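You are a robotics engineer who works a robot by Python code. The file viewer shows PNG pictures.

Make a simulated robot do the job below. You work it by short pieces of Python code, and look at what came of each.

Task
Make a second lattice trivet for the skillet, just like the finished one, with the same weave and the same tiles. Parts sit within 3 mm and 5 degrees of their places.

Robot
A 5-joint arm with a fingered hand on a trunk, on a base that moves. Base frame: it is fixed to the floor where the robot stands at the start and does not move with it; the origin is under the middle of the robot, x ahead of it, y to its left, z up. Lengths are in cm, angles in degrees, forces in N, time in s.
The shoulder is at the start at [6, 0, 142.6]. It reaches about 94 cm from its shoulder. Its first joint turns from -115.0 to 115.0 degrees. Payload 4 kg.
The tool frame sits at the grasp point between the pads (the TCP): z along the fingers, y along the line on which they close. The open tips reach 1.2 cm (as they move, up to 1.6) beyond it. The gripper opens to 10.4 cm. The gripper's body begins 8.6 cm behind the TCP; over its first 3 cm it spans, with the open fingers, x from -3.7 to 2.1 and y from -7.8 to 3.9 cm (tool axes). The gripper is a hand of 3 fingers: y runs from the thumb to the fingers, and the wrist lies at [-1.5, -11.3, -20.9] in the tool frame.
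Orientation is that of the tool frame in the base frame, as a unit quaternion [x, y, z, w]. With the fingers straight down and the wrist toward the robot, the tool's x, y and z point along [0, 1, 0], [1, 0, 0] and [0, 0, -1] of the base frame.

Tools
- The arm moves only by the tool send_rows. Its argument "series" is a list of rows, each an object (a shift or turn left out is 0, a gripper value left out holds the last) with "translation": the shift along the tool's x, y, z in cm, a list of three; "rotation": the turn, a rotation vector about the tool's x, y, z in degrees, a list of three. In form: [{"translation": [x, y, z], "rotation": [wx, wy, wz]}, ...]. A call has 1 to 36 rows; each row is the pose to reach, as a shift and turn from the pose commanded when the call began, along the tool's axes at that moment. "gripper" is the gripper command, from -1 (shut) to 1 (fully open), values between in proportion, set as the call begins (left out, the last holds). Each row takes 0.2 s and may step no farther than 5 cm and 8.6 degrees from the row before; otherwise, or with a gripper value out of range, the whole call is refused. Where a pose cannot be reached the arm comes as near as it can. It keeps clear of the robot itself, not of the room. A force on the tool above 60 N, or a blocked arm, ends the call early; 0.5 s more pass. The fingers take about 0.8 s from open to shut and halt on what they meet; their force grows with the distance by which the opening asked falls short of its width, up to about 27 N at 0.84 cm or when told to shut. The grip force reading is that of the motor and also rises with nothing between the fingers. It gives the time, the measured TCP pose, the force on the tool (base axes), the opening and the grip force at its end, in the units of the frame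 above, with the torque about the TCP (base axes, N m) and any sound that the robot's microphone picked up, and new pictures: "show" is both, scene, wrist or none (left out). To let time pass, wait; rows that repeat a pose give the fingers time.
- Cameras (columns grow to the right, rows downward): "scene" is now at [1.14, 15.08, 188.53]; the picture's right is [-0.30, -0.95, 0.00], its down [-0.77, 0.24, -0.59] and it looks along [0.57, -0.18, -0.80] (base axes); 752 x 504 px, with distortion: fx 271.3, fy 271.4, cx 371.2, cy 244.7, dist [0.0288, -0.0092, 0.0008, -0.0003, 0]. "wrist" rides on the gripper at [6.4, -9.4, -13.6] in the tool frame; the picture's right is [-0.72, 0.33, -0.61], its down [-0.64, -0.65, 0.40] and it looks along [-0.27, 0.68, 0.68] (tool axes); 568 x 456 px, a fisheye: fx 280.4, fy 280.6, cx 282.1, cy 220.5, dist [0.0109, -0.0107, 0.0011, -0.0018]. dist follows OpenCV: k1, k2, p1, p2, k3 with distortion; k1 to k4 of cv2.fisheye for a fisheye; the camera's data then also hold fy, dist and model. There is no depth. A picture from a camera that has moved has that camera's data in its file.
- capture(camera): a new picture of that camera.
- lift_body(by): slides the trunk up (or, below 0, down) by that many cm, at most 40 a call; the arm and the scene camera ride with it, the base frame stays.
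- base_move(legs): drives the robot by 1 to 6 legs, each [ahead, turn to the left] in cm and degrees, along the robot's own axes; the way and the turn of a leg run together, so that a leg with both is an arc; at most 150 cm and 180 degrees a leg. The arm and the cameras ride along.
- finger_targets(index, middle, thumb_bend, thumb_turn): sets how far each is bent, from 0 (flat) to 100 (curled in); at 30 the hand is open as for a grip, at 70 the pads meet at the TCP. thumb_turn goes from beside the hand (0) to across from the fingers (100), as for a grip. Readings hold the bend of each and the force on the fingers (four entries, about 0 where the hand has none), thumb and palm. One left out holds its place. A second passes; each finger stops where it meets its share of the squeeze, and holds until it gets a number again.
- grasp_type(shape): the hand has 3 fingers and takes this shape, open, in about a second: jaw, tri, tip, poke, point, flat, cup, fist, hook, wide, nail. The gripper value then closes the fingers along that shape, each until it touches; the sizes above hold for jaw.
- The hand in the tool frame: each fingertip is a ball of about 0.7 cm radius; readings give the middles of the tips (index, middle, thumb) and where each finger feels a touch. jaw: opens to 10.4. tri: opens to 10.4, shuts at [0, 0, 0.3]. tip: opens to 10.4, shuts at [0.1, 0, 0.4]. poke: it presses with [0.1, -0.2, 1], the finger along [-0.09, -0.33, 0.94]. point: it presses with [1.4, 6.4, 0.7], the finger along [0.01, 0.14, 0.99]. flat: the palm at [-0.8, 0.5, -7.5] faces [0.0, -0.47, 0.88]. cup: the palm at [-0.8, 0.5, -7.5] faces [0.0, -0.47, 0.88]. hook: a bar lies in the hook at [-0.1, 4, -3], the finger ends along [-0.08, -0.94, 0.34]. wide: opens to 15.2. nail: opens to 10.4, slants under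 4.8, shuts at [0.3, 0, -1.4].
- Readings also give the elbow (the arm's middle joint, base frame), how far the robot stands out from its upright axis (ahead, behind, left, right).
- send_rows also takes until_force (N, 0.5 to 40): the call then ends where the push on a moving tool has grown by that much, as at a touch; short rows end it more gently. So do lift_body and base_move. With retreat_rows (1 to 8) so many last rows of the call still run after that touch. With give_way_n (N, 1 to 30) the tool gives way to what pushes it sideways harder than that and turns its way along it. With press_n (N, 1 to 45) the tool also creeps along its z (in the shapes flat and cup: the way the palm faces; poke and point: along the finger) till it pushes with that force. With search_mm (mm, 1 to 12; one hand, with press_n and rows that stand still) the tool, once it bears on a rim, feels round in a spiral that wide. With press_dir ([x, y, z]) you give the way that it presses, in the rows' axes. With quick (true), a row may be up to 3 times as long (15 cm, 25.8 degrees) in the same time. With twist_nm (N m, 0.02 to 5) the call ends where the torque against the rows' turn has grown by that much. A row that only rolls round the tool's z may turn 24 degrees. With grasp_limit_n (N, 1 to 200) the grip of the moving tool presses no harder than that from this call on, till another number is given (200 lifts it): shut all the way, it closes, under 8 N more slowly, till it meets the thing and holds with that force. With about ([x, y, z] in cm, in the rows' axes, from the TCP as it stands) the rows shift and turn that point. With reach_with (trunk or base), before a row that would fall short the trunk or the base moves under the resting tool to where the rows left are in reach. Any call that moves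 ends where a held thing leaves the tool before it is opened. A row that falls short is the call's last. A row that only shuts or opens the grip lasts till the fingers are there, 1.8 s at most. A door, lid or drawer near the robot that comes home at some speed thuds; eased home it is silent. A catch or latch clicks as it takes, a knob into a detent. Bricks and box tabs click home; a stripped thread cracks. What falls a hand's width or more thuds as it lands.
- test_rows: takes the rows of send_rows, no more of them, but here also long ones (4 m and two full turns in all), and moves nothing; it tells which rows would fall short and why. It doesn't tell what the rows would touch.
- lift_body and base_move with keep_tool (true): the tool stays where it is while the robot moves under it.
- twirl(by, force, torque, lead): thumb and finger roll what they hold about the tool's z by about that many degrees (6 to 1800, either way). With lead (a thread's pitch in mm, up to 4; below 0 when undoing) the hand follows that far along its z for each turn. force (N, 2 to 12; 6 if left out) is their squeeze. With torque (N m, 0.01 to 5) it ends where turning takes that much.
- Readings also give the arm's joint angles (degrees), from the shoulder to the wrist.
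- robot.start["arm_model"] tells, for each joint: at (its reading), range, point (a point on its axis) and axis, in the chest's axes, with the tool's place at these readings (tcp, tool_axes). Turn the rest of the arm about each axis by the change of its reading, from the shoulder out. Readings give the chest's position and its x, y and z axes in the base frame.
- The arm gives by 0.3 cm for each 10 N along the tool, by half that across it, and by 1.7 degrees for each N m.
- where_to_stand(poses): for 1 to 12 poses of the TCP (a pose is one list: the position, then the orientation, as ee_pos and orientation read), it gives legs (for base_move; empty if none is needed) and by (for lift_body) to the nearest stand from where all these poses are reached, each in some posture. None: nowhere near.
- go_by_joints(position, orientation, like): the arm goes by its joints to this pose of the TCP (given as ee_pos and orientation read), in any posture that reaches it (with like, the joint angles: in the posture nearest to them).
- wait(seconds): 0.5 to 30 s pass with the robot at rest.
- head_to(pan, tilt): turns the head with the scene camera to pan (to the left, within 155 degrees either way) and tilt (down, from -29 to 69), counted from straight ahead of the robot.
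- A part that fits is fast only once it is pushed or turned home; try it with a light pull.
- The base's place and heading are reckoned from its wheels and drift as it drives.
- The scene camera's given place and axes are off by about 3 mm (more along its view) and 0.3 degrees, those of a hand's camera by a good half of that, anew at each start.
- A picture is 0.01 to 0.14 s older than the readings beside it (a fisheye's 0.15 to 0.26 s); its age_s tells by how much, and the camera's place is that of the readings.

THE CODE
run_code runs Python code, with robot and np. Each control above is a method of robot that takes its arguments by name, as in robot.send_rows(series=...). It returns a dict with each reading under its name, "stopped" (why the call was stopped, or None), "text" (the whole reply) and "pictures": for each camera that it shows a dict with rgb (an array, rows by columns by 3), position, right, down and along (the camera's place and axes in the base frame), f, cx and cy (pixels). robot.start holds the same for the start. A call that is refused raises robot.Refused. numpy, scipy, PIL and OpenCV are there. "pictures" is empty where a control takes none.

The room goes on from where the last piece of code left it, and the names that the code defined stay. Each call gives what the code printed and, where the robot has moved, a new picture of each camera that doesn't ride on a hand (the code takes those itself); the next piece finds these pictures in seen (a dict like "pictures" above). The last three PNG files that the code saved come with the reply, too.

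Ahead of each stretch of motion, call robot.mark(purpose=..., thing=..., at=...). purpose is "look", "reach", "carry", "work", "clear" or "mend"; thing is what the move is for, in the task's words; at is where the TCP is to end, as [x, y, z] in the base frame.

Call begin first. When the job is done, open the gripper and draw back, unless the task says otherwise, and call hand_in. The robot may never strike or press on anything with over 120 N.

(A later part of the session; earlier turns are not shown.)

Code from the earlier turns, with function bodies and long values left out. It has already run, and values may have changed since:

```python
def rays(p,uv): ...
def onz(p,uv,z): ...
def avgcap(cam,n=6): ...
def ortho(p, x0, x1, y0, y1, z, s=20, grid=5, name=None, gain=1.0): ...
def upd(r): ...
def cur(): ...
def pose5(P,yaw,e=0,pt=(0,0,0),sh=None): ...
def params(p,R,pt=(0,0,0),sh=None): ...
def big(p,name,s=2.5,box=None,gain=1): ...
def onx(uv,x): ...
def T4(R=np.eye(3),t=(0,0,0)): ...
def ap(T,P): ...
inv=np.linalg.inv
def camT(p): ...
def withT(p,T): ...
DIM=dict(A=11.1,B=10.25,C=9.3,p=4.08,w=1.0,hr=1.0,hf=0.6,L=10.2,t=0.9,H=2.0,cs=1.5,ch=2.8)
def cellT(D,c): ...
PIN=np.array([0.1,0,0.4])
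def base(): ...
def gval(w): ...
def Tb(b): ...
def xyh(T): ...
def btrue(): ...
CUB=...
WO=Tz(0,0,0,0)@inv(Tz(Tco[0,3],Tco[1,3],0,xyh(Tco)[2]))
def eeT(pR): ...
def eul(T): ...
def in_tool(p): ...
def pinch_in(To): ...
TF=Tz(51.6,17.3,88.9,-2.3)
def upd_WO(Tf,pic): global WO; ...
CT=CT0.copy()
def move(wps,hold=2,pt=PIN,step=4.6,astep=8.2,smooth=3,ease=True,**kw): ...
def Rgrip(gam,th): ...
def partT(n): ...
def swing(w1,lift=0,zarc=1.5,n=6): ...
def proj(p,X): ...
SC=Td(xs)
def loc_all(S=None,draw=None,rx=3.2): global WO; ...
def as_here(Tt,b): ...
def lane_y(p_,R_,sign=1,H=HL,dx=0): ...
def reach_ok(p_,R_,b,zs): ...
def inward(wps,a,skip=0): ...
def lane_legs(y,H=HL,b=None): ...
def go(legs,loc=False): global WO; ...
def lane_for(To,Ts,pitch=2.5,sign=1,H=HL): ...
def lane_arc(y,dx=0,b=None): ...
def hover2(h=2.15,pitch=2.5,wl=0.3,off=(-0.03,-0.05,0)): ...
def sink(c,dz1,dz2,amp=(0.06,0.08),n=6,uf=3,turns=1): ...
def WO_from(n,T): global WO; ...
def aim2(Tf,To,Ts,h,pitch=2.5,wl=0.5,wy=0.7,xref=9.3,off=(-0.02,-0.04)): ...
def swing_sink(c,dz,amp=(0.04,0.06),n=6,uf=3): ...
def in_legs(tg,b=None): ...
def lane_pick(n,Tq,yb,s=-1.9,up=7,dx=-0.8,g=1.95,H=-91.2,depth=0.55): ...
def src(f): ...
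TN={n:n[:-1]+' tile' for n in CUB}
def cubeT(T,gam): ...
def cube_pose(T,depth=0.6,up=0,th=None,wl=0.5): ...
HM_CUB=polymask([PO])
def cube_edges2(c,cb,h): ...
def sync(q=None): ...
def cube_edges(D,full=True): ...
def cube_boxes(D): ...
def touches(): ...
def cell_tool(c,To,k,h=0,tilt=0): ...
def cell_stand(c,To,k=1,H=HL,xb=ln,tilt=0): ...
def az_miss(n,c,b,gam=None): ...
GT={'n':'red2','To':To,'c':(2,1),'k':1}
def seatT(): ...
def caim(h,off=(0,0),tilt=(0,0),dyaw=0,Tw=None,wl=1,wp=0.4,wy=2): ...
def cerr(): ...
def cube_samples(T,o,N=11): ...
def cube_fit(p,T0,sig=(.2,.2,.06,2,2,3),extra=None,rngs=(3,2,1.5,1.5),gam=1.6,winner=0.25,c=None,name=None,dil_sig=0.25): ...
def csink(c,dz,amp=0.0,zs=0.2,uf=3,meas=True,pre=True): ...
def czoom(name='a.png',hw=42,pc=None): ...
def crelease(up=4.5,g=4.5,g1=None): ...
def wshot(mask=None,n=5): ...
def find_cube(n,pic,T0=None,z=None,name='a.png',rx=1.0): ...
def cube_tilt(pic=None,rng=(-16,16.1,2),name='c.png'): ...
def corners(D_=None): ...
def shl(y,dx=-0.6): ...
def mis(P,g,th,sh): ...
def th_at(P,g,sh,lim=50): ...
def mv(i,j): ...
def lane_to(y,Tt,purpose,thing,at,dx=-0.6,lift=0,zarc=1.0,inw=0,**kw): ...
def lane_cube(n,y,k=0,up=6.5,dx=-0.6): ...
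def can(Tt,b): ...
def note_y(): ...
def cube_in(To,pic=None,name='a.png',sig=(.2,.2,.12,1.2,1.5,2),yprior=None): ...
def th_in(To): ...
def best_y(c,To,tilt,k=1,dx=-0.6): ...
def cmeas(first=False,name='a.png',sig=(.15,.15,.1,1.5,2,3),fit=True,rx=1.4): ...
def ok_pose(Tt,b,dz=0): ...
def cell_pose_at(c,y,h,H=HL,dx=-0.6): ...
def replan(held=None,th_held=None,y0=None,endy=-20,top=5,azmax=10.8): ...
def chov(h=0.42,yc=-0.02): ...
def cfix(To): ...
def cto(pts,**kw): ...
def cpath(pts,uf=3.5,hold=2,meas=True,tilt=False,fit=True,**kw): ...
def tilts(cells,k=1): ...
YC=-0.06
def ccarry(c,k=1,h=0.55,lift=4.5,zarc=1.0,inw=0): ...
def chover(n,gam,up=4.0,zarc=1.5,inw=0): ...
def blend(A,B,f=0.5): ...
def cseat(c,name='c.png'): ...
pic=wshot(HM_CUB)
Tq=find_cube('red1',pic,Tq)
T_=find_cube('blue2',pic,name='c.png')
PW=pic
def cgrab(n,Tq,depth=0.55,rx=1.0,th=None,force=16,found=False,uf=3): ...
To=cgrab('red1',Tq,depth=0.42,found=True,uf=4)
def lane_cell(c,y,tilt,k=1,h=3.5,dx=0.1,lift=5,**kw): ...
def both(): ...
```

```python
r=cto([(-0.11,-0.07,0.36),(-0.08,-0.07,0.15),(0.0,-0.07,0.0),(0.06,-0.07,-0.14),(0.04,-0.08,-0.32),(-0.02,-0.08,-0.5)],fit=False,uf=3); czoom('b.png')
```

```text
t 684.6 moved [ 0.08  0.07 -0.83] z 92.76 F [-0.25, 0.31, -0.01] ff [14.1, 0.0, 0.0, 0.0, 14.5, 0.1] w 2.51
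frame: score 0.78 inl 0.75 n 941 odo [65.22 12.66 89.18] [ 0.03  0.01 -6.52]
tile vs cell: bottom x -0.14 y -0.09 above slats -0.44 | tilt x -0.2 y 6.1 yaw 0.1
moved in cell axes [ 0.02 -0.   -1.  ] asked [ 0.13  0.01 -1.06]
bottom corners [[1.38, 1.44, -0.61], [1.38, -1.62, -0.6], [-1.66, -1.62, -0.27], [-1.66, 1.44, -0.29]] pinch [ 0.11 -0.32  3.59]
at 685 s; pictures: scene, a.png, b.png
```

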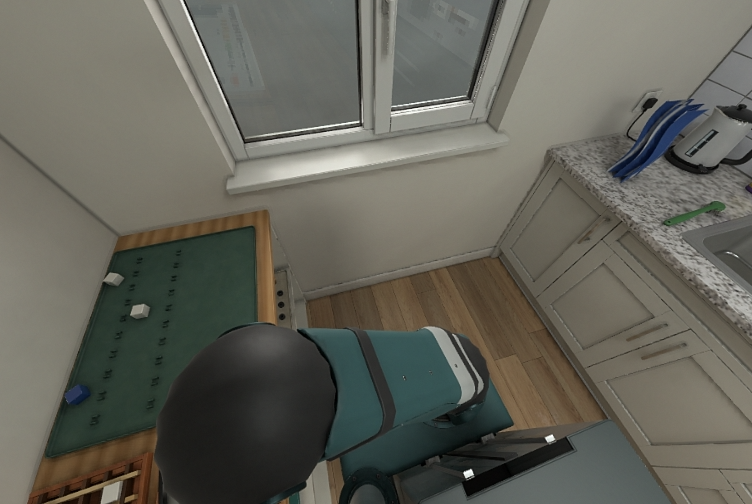

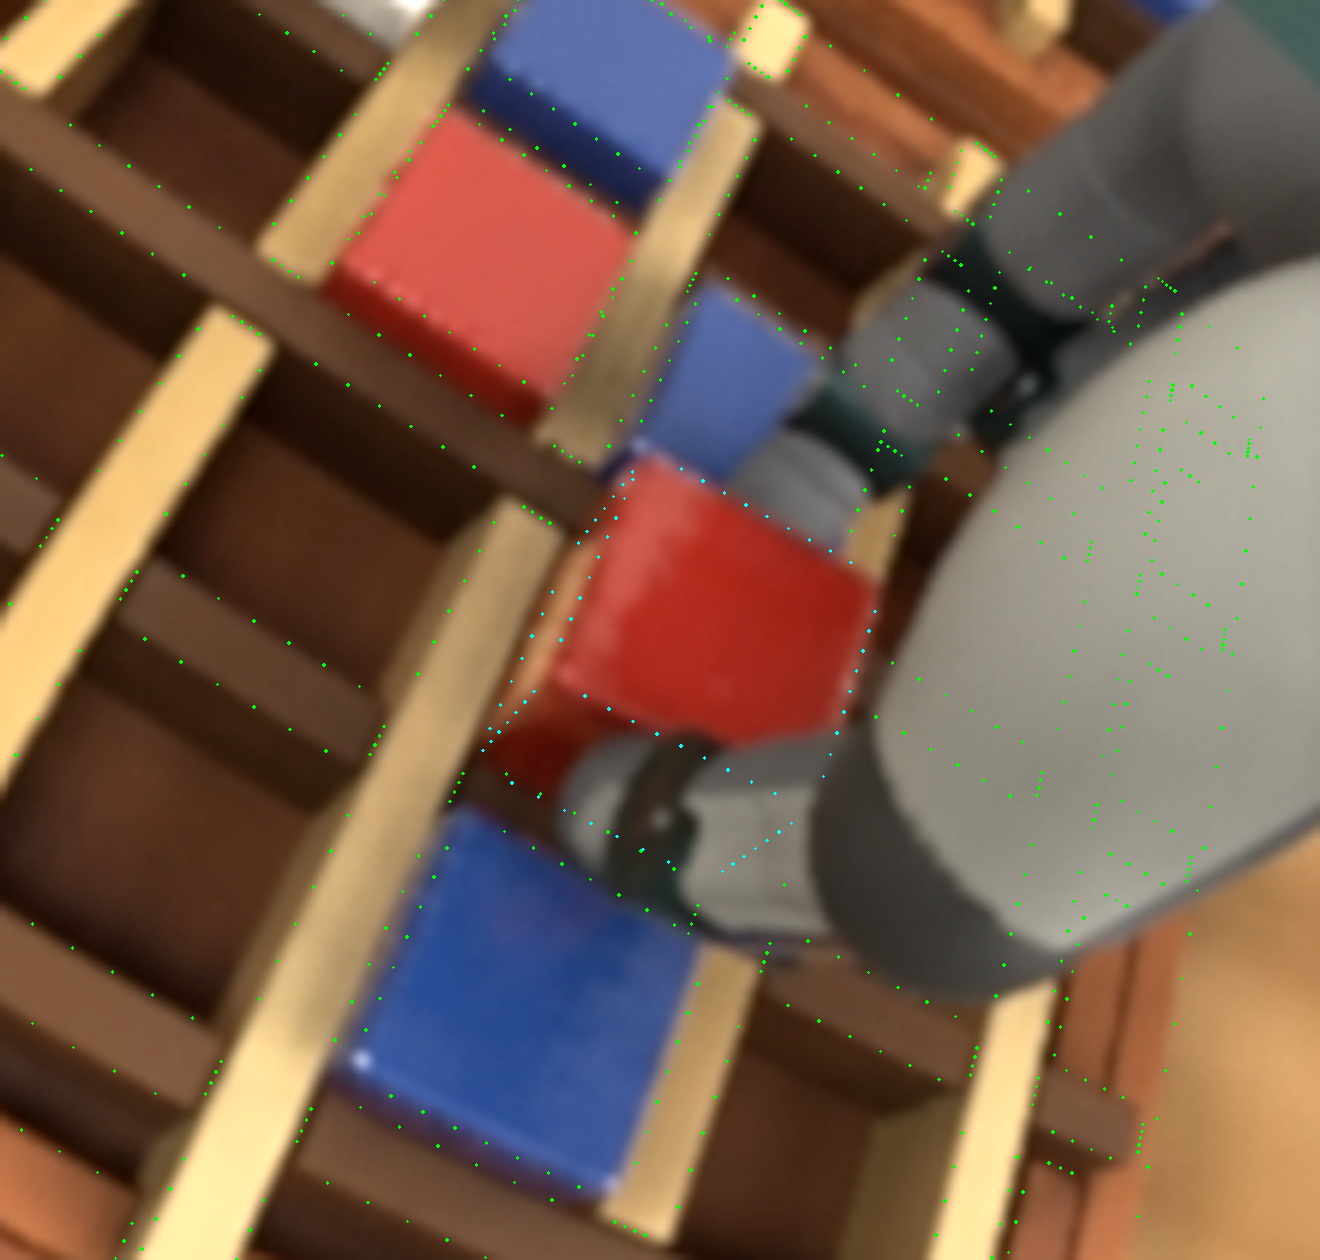

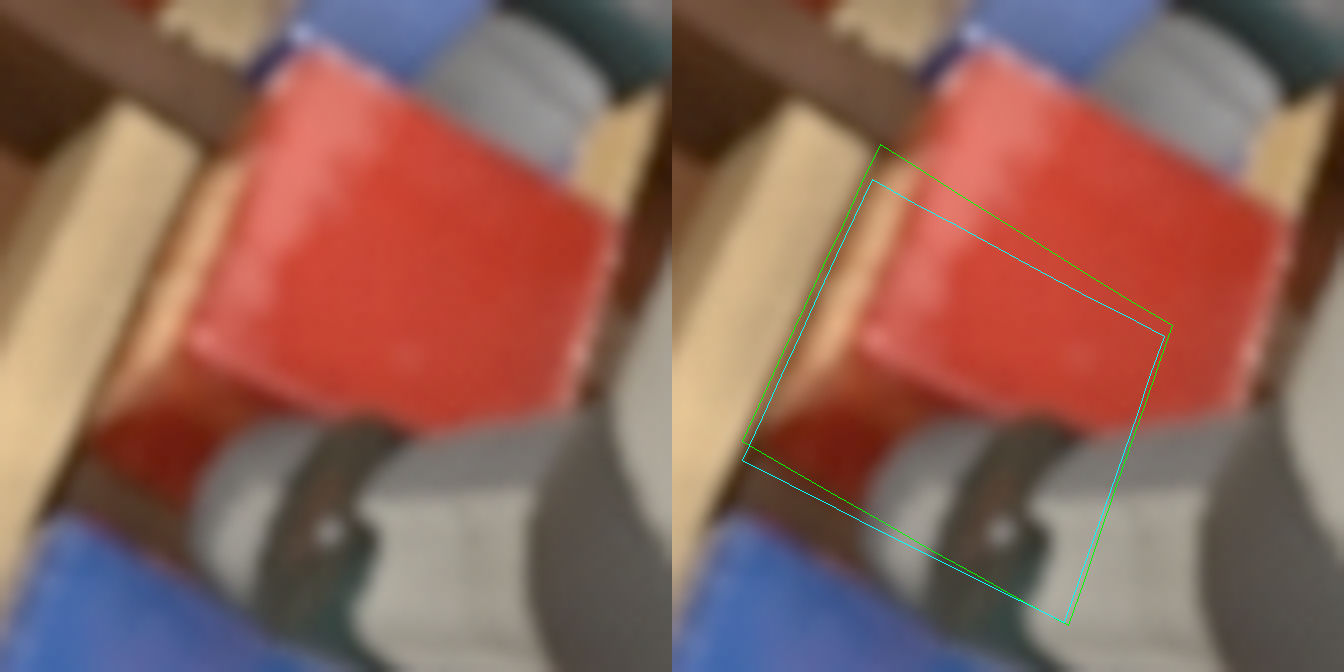

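```python
r=cpath([(-0.02,0,-0.09),(-0.04,0,-0.16)],uf=2.5,hold=1,meas=False)
if r['stopped']: raise Exception('touch')
pic=crelease(g1=3.7)
```

```text
t 685.4 moved [-0.22 -0.12 -0.16] z 92.62 F [0.1, 0.5, -0.9] ff [14.2, 0.0, 0.1, 0.1, 14.2, 0.1] w 2.51
base true [  3.47  16.28 -90.08] frame z 89.18
t 686.9 None w 3.86 gf 0.2 ff [0.0, 0.0, 0.0, 0.1, 3.7, 0.0] tips [[0.02, 2.37, 0.44], [-0.84, -0.18, -5.86], [-0.04, -2.62, 0.22]] F [1.15, -0.4, 0.48]
t 688.1 rows 4 at [63.14 10.81 96.99] err [ 0.03 -0.05 -0.13] yaw 0.05 e 0.07 F [-0.1, 0.1, 0.1] ff [0.0, 0.0, 0.0, 0.1, 0.0, 0.0] w 4.49
frame: score 0.79 inl 0.75 n 1033 odo [65.25 12.48 89.57] [-0.1   0.01 -6.41]
base true [  3.41  16.56 -90.19] frame z 89.57
tile (2, 1) offset [-0.01  0.03  0.05] angles [-0.52 -0.76  0.09] score 0.82 inl 1.00 n 28
tile (2, 2) offset [0.01 0.01 0.19] angles [ 0.21 -0.36  0.08] score 0.85 inl 0.71 n 28
tile (3, 0) offset [-0.01 -0.02  0.1 ] angles [ 0.53 -0.76  0.14] score 0.97 inl 1.00 n 28
tile (3, 1) offset [-0.    0.01  0.16] angles [-0.21 -0.51  0.11] score 0.86 inl 0.86 n 28
tile (0, 2) offset [-0.01  0.06 -0.01] angles [-1.28 -0.6   0.1 ] score 0.88 inl 0.79 n 28
tile (1, 2) offset [-0.02 -0.03  0.24] angles [ 0.57 -0.26  0.1 ] score 0.80 inl 0.84 n 19
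at 688 s; pictures: scene, c.png
```

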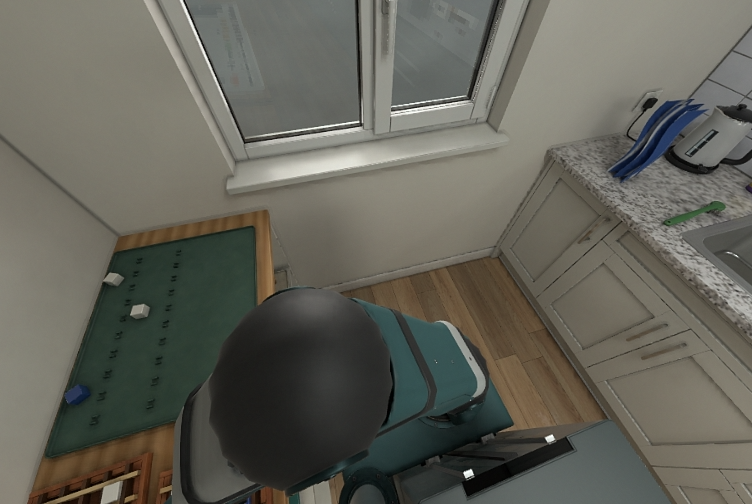

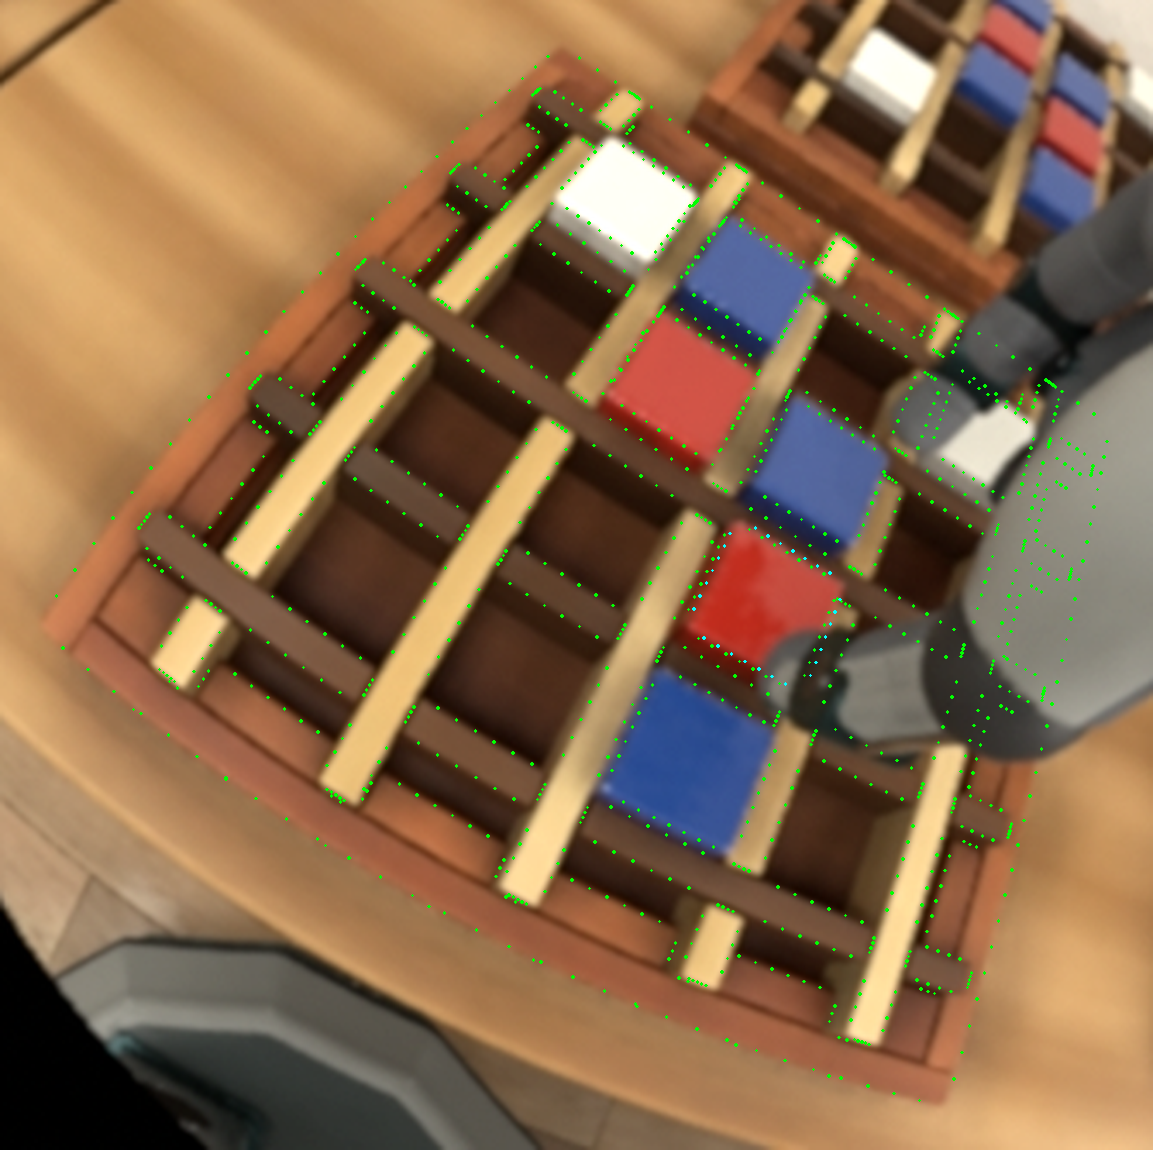

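```python
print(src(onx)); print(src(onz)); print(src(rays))
p=in_tool(pic)
big(pic,'b.png',s=5,box=(250,140,420,330),gain=1.6)
S=avgcap('scene',6); Sp=withT(S,WO@camT(S)@SC); ortho(Sp,70,95,-75,5,88.0,s=16,name='a.png',gain=1.2)
Pw=withT(PW,PW['WO']@eeT(PW['ee'])@CT); ortho(Pw,76,94,-60,10,88.0,s=18,grid=2,name='c.png',gain=1.2)
```

```text
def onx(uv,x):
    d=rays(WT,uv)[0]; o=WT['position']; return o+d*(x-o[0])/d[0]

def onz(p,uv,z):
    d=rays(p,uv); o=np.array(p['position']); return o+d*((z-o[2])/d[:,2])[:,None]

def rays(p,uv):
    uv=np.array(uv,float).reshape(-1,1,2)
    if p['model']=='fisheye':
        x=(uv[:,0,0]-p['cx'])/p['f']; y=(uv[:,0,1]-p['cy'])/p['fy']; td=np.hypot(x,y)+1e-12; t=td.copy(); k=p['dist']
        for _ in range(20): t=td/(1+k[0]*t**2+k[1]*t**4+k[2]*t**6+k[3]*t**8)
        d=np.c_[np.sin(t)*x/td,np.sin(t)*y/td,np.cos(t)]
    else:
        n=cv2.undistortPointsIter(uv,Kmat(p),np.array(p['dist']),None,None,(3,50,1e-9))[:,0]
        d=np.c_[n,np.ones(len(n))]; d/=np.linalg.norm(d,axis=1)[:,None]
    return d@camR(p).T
at 688 s; pictures: b.png, a.png, c.png
```

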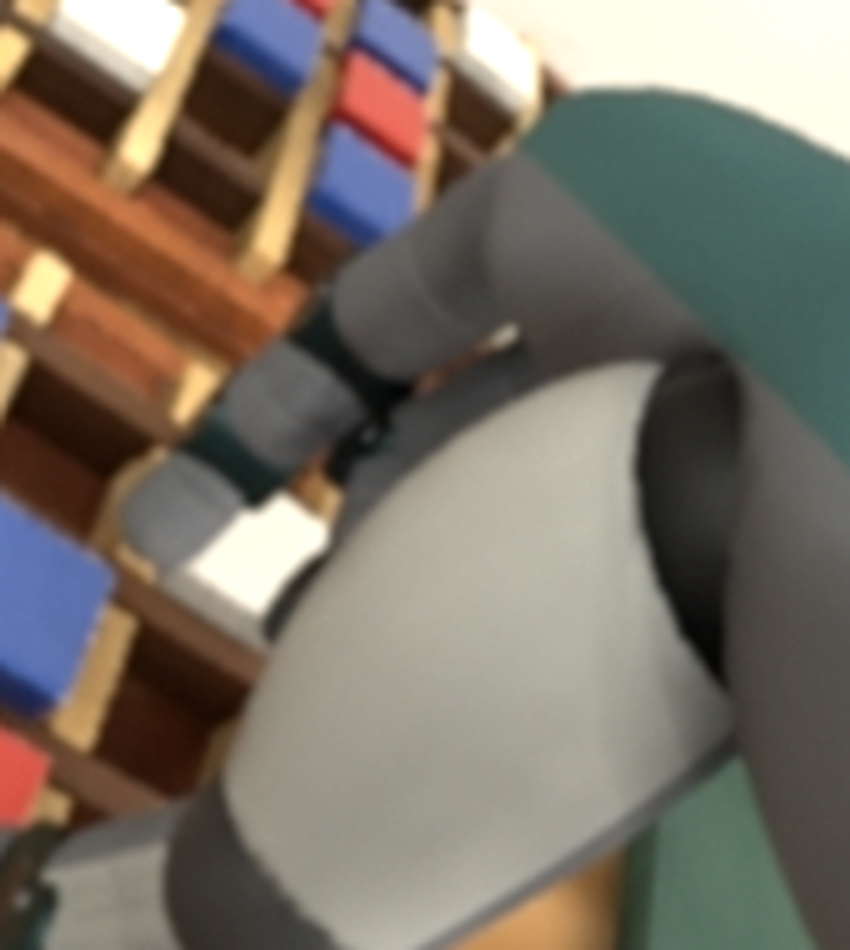

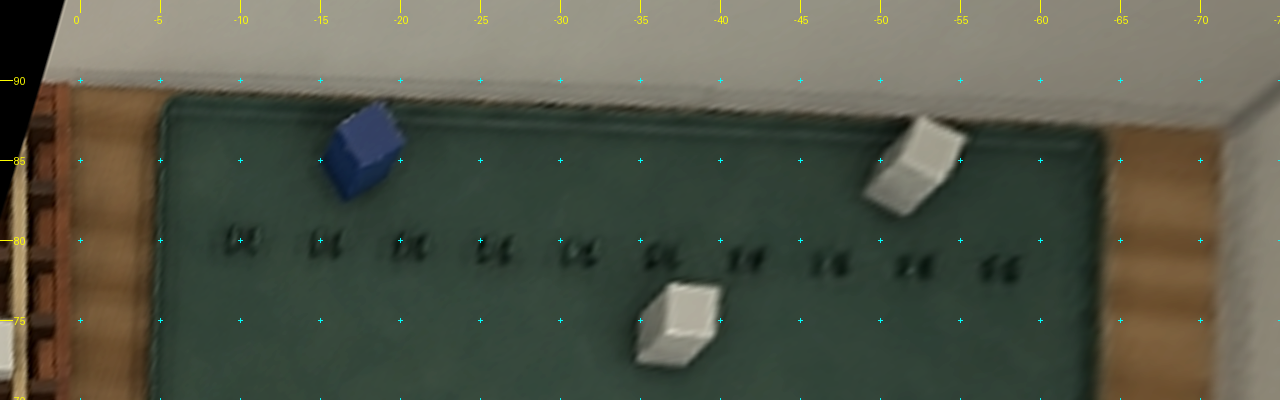

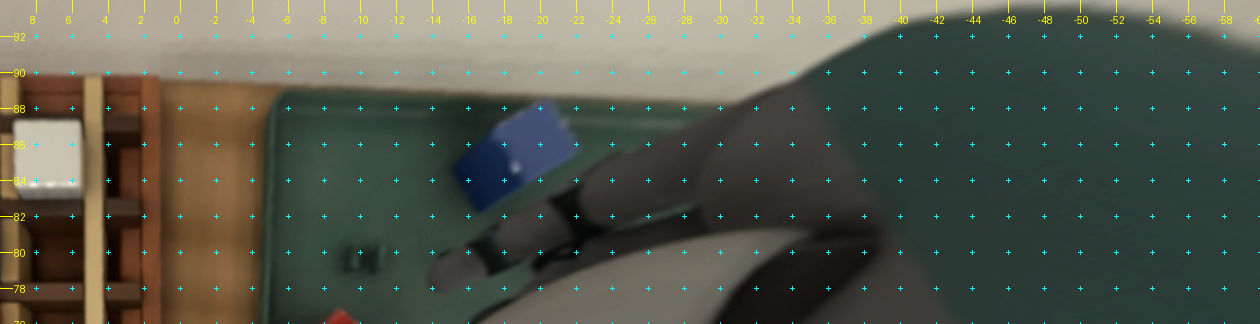

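```python
def on_plane(uv,x):
    d=rays(p,uv)[0]; o=np.array(p['position']); return o+d*(x-o[0])/d[0]
for nm_,uv in (('tip',(285,242)),('DIP',(297,230)),('PIP',(321,213)),('prox',(332,201)),('MCP',(346,190)),('back',(372,160))):
    print(nm_,[np.round(on_plane(uv,x),1).tolist() for x in (0,0.4,0.8,1.2)])
print(proj(p,np.array([[0,2.95,0.4]])))
```

```text
tip [[0.0, 3.0, 0.2], [0.4, 2.2, -0.6], [0.8, 1.4, -1.5], [1.2, 0.6, -2.3]]
DIP [[0.0, 3.6, -0.7], [0.4, 2.8, -1.5], [0.8, 2.0, -2.4], [1.2, 1.2, -3.2]]
PIP [[0.0, 4.0, -3.0], [0.4, 3.2, -3.7], [0.8, 2.3, -4.3], [1.2, 1.5, -5.0]]
prox [[0.0, 4.7, -3.8], [0.4, 3.8, -4.4], [0.8, 2.9, -5.0], [1.2, 2.0, -5.7]]
MCP [[0.0, 5.0, -5.0], [0.4, 4.1, -5.5], [0.8, 3.2, -6.1], [1.2, 2.3, -6.6]]
back [[0.0, 6.9, -7.0], [0.4, 5.9, -7.4], [0.8, 4.8, -7.8], [1.2, 3.8, -8.2]]
[[283.61 242.87]]
at 688 s; pictures: none, as the robot has not moved
```

```python
v=CUB['white4']; g=-25.5; P=np.r_[v[:2],90.4]; th,d,az=th_at(P,g,shl(-34.8,0.8)); print(th,d,az); R=Rgrip(g,th)
Pw_=P+[-8,1.2,6.0]
lane_to(-34.8,T4(R,Pw_-R@PIN),'reach','white tile',P,dx=0.8,gripper=gval(4.2))
pic=wshot(HM_CUB); big(pic,'b.png',s=2,gain=1.3)
Tq=cubeT(partT('white4'),g+xyh(inv(WO))[2]); Tq=find_cube('white4',pic,Tq,rx=1.8); w=cube_pose(Tq)
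```

```text
16.41760019712998 68.22960221561742 -8.909821190621651
arc [51.37 -1.4 ] [  2.62 -34.8  -91.58]
t 690.6 rows 10 at [88.71 -2.33 96.29] err [-0.12  0.2  -0.11] yaw 0.04 e 0.09 F [0.0, -0.6, 0.1] ff [0.1, 0.0, 0.1, 0.0, 0.1, 0.0] w 4.12
legs [[51.4, -1.4]] stopped None plan [  2.62 -34.81 -91.58] odo [  1.87 -34.57 -91.99]
loc score 0.55 inl 0.65 base true [  2.58 -32.71 -92.97]
white4 score 0.93 inl 0.98 n 59 [ 90.97 -57.22  88.67] [-0.1   0.01 59.16] moved [0.23 0.54 0.31]
  on the mat: [ 91.2  -57.37  88.37] yaw 59.0 inl 1.00 n 77 true [ 82.92 -50.03  62.11]
theta 17.4 (free 17.4) err [-0. -0.  0.] wrist dist 67.8 [ 91.2  -57.37  90.42]
at 694 s; pictures: scene, b.png, a.png
```

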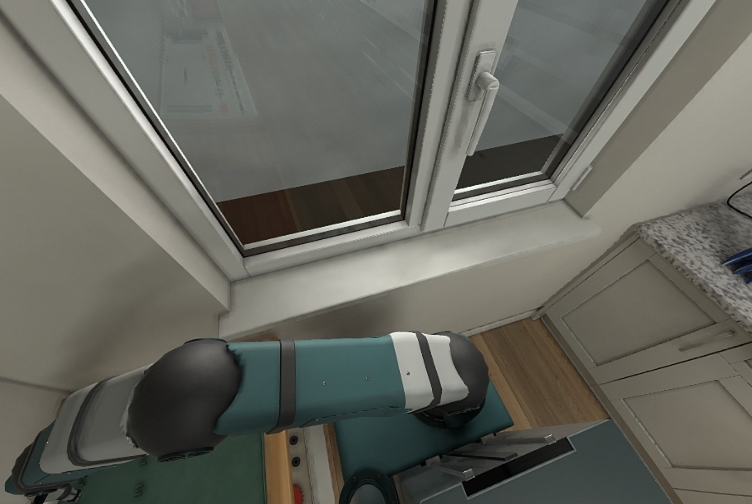

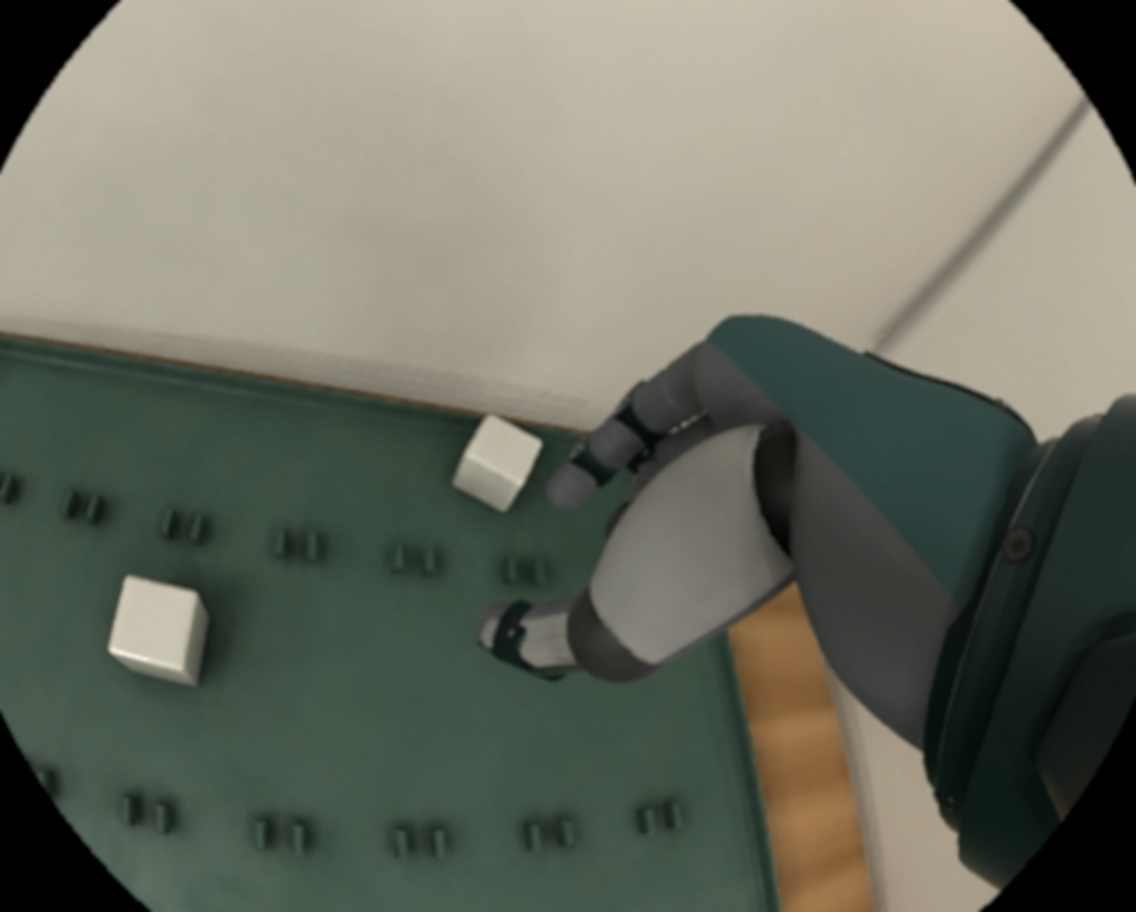

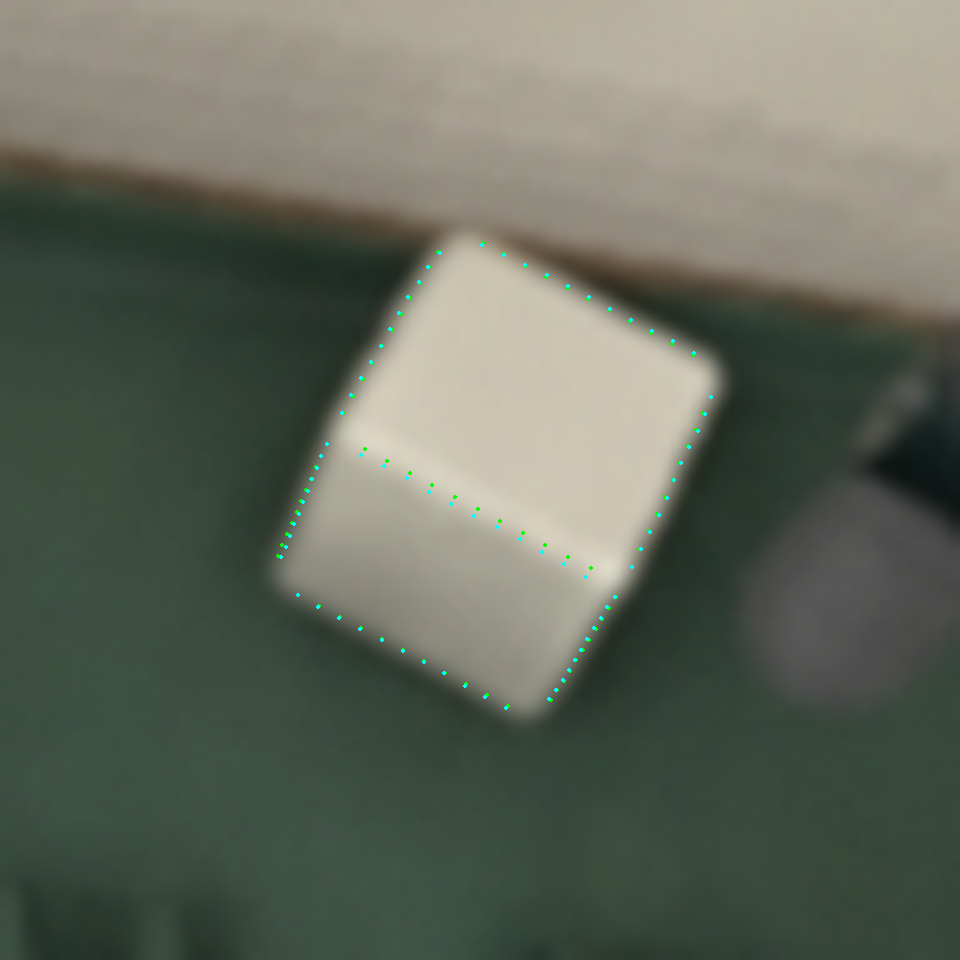

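```python
p=withT(pic,eeT(pic['ee'])@CT)
E_=onz(p,[(50,171.5),(150,188),(225,203),(285,214)],88.0); print(E_)
d_=E_[-1]-E_[1]; d_/=np.linalg.norm(d_); nw=np.array([-d_[1],d_[0],0]); print('wall dir',np.degrees(np.arctan2(d_[1],d_[0])),'distance',(E_-Tq[:3,3])@nw)
T2=find_cube('white2',pic,rx=2.0,name='c.png')
# base from the two tiles
a0,a1=np.array(CUB['white4'][:2]),np.array(CUB['white2'][:2]); print('base by scene',btrue(),'odometry gave (1.87,-34.57,-91.99)')
ortho(p,84,100,-72,-30,88.0,s=28,grid=2,name='b.png',gain=1.3)
```

```text
[[ 98.71 -35.1   88.  ]
 [ 97.28 -47.44  88.  ]
 [ 96.   -55.89  88.  ]
 [ 95.09 -63.16  88.  ]]
wall dir -97.93257905277441 distance [4.36 4.65 4.55 4.65]
white2 score 0.83 inl 0.91 n 68 [ 82.53 -42.34  88.49] [-0.02  0.01 -8.43] moved [0.16 0.84 0.13]
  on the mat: [ 82.6  -42.27  88.35] yaw -9.3 inl 0.94 n 93 true [ 73.5  -35.42  -6.16]
base by scene [  2.58 -32.71 -92.97] odometry gave (1.87,-34.57,-91.99)
at 694 s; pictures: c.png, b.png
```

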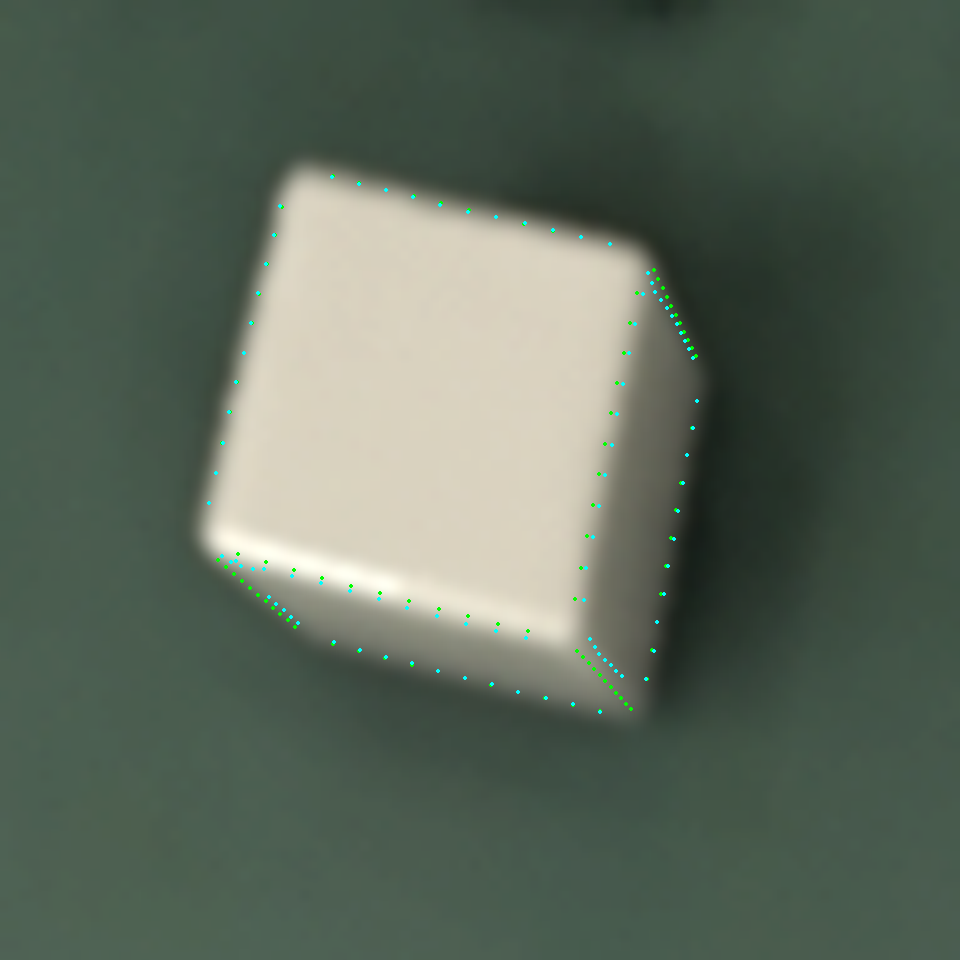

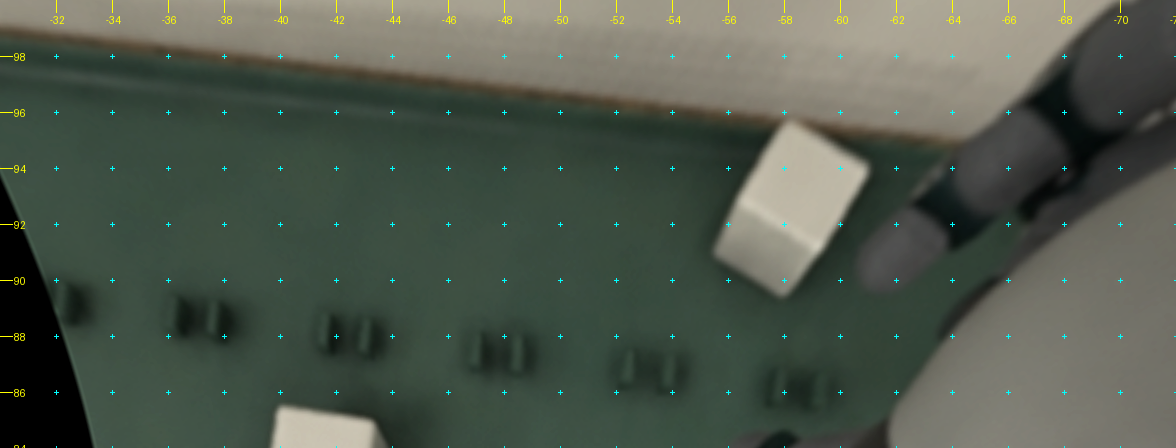

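```python
import inspect
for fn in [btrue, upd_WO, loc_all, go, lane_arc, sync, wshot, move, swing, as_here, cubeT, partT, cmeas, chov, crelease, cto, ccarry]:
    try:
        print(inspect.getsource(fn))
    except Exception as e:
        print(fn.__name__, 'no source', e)
print(base(), btrue(), cur())
try: print(T2)
except Exception as e: print(e)
```

```text
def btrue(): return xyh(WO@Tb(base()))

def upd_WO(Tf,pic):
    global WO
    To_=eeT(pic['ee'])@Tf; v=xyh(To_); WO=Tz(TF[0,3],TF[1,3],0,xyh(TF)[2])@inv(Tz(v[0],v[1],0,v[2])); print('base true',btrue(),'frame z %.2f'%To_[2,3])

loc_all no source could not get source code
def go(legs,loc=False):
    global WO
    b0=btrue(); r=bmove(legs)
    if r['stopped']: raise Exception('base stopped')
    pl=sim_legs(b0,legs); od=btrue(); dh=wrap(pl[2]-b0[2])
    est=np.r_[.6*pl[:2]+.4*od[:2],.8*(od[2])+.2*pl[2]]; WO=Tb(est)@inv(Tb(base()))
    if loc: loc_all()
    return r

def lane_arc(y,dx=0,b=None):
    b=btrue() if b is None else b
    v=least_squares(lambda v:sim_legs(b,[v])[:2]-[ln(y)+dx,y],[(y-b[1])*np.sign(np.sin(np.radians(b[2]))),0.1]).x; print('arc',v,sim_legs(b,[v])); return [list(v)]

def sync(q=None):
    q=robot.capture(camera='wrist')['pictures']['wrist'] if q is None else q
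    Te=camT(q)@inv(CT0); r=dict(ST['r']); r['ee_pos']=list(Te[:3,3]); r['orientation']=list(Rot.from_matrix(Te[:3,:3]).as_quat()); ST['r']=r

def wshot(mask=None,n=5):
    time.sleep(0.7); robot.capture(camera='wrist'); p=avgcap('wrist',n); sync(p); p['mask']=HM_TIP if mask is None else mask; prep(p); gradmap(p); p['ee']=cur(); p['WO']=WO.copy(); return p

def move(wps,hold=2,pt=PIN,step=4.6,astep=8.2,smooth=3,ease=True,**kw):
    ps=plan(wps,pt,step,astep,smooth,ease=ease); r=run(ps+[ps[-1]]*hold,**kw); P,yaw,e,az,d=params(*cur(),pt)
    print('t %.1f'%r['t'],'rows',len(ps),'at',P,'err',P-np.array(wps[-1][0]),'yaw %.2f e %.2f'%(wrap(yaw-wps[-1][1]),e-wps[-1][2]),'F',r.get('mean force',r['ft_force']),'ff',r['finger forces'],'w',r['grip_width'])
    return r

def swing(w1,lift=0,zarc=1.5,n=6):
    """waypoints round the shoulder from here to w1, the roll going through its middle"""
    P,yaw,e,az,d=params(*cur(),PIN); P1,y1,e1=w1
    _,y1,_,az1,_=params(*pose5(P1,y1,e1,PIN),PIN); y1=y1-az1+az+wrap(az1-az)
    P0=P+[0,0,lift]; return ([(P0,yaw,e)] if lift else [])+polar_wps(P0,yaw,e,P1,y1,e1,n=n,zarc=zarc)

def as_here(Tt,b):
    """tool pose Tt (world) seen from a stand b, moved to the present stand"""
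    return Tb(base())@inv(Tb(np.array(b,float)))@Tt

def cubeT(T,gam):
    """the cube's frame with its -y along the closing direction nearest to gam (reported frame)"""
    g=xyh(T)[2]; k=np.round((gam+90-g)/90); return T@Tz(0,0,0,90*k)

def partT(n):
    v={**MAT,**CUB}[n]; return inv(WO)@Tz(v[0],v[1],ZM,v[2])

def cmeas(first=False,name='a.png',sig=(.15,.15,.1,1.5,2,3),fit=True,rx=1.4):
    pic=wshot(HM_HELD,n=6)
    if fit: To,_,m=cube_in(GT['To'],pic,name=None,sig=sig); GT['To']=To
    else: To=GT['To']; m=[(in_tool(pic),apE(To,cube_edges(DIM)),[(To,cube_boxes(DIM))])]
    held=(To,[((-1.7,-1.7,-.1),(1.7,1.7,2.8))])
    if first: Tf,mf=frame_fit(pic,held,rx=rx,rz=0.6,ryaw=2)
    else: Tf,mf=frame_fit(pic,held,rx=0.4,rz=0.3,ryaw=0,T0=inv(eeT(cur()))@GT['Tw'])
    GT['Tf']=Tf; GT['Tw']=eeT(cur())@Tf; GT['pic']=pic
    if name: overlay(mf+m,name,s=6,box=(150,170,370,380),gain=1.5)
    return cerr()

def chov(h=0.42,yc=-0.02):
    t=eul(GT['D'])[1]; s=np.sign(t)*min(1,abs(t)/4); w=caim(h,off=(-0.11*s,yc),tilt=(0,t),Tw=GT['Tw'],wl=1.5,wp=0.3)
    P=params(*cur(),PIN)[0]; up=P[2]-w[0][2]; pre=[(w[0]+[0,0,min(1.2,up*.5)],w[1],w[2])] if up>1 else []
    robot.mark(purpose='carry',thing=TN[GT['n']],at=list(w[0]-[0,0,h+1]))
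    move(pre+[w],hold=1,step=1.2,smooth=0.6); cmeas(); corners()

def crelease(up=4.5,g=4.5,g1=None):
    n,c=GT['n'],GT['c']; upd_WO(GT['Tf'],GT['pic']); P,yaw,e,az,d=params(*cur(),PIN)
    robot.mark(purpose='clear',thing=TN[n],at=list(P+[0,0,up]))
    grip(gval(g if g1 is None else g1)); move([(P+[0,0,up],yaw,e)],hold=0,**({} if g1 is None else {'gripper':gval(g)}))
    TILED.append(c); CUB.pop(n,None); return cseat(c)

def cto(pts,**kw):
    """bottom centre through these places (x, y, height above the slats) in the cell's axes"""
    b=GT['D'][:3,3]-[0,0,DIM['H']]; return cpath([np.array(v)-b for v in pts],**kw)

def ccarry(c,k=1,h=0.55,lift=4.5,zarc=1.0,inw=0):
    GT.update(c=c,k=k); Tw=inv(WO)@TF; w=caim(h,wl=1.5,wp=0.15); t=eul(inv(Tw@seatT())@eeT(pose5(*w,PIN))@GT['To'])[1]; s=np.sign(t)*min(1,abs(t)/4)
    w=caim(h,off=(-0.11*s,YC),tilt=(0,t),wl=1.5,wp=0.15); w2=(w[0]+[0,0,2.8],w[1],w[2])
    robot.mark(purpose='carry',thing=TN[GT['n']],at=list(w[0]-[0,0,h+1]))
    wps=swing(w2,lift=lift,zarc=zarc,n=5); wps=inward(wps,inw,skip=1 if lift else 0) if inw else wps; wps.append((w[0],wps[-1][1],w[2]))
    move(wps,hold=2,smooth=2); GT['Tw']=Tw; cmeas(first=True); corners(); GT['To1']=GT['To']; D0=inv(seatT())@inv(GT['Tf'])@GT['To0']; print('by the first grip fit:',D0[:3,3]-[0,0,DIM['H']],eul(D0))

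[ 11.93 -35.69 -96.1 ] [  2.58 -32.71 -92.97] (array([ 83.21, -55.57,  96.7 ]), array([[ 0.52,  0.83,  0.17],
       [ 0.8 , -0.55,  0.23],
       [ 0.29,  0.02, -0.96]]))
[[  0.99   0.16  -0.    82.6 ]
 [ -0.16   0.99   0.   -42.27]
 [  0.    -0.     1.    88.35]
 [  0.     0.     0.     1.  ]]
at 694 s; pictures: none, as the robot has not moved
```

```python
WO=Tb(np.array([2.3,-34.8,-91.7]))@inv(Tb(base())); print(btrue(), xyh(WO@Tq))
w=cube_pose(Tq,up=3.5)
print(params(*cur(),PIN), w)
robot.mark(purpose='reach',thing=TN['white4'],at=list(w[0]-[0,0,3.5]))
P=params(*cur(),PIN)
r=move([w],hold=1,step=1.5,until_force=4,smooth=1); print(r['stopped'])
pic=wshot(HM_CUB); Tq1=find_cube('white4',pic,Tq,rx=1.0,name='a.png')
from PIL import Image
Image.fromarray(pic['rgb'].astype(np.uint8)).resize((1136,912)).save('b.png')
```

```text
[  2.3 -34.8 -91.7] [ 83.   -50.33  63.38]
theta 17.4 (free 17.4) err [-0. -0.  0.] wrist dist 67.4 [ 91.2  -57.37  90.42]
(array([ 83.33, -55.4 ,  96.34]), np.float64(-39.00896116409211), np.float64(40.94209713828372), np.float64(-13.245243566286616), np.float64(59.31478177954461)) (array([ 91.2 , -57.37,  93.92]), np.float64(-40.374713435807394), np.float64(41.27479538524587))
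t 698.2 rows 9 at [ 91.08 -57.33  94.05] err [-0.13  0.04  0.13] yaw 0.07 e 0.16 F [-0.3, -0.1, -0.1] ff [0.0, 0.0, 0.0, 0.0, 0.0, 0.1] w 4.12
None
white4 score 0.95 inl 1.00 n 47 [ 91.14 -57.01  88.56] [-0.03  0.18 58.22] moved [0.27 0.24 0.19]
  on the mat: [ 91.2  -57.15  88.36] yaw 59.0 inl 0.88 n 66 true [ 82.98 -50.12  63.39]
at 698 s; pictures: scene, a.png, b.png
```

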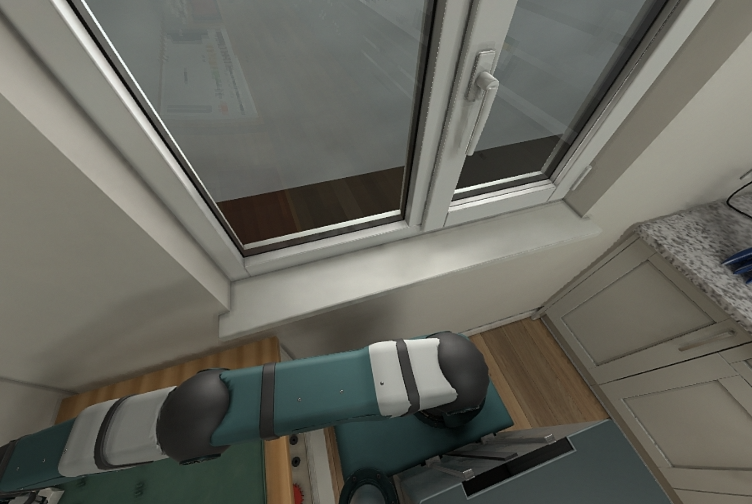

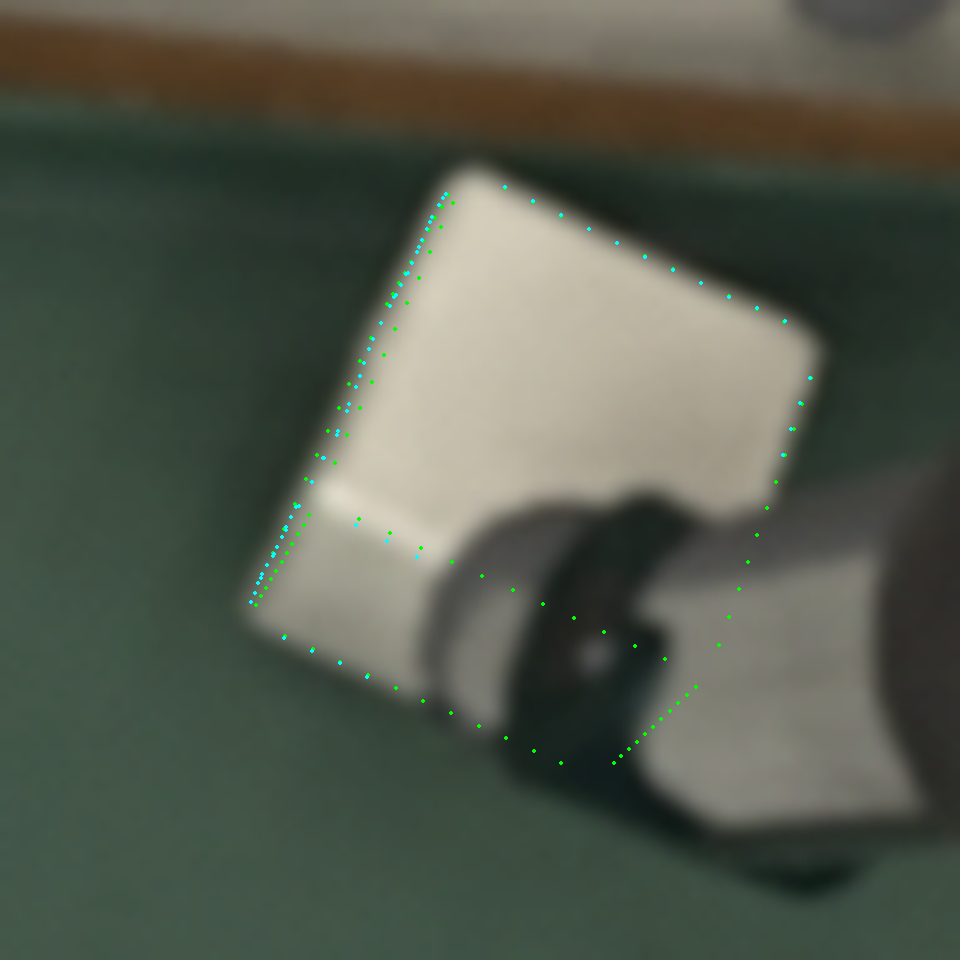

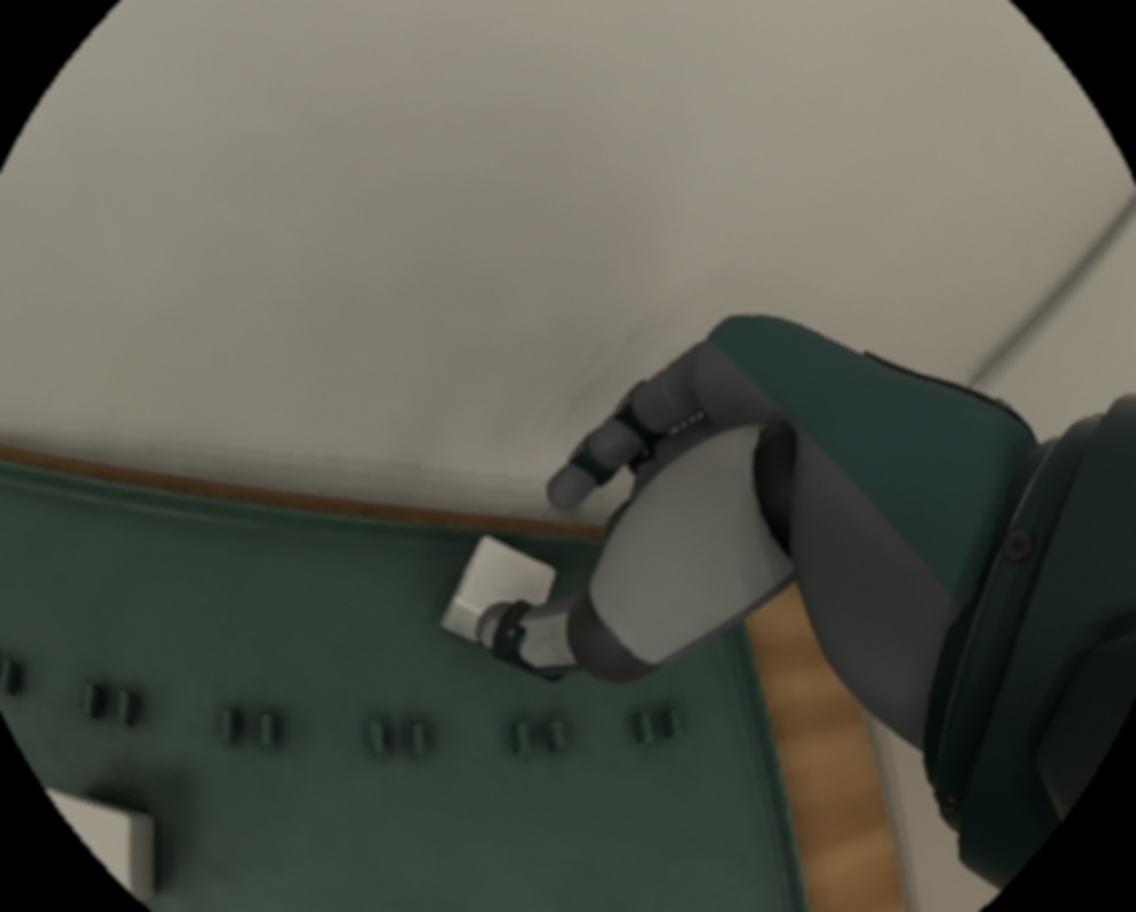

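```python
To=cgrab('white4',Tq1,depth=0.55,found=True,uf=4)
print(pinch_in(To)); 
for tl in (4,7,10): best_y((0,3),To,tl,dx=0.1)
```

```text
theta 17.5 (free 17.5) err [-0. -0.  0.] wrist dist 67.8 [ 91.2  -57.15  90.46]
t 700.2 rows 7 at [ 91.16 -57.31  90.59] err [-0.04 -0.15  0.12] yaw 0.07 e -0.30 F [0.3, 0.2, 0.1] ff [0.1, 0.1, 0.0, 0.1, 0.1, 0.0] w 4.12
straddle [-0.13 -0.12  2.14] inl 0.91
grip 2.52 [15.0, 0.1, 0.1, 0.1, 15.0, 0.0] [[0.12, 1.39, 0.35], None, [0.2, -1.68, 0.3]]
in hand: inl 0.88 n 68 dil 0.15 pinch in tile [-0.17 -0.14  2.19] angles [ 0.33  1.06 58.02] ys [-0.11]
[-0.17 -0.14  2.19]
(0, 3) tilt 4 y 4.7 [ 32. 138. -30.  13.  22.  31.]
(0, 3) tilt 7 y 7.8 [ 31. 139. -29.   9.  18.  31.]
(0, 3) tilt 10 y 10.9 [ 31. 140. -28.   6.  13.  30.]
at 702 s; pictures: scene, b.png
```

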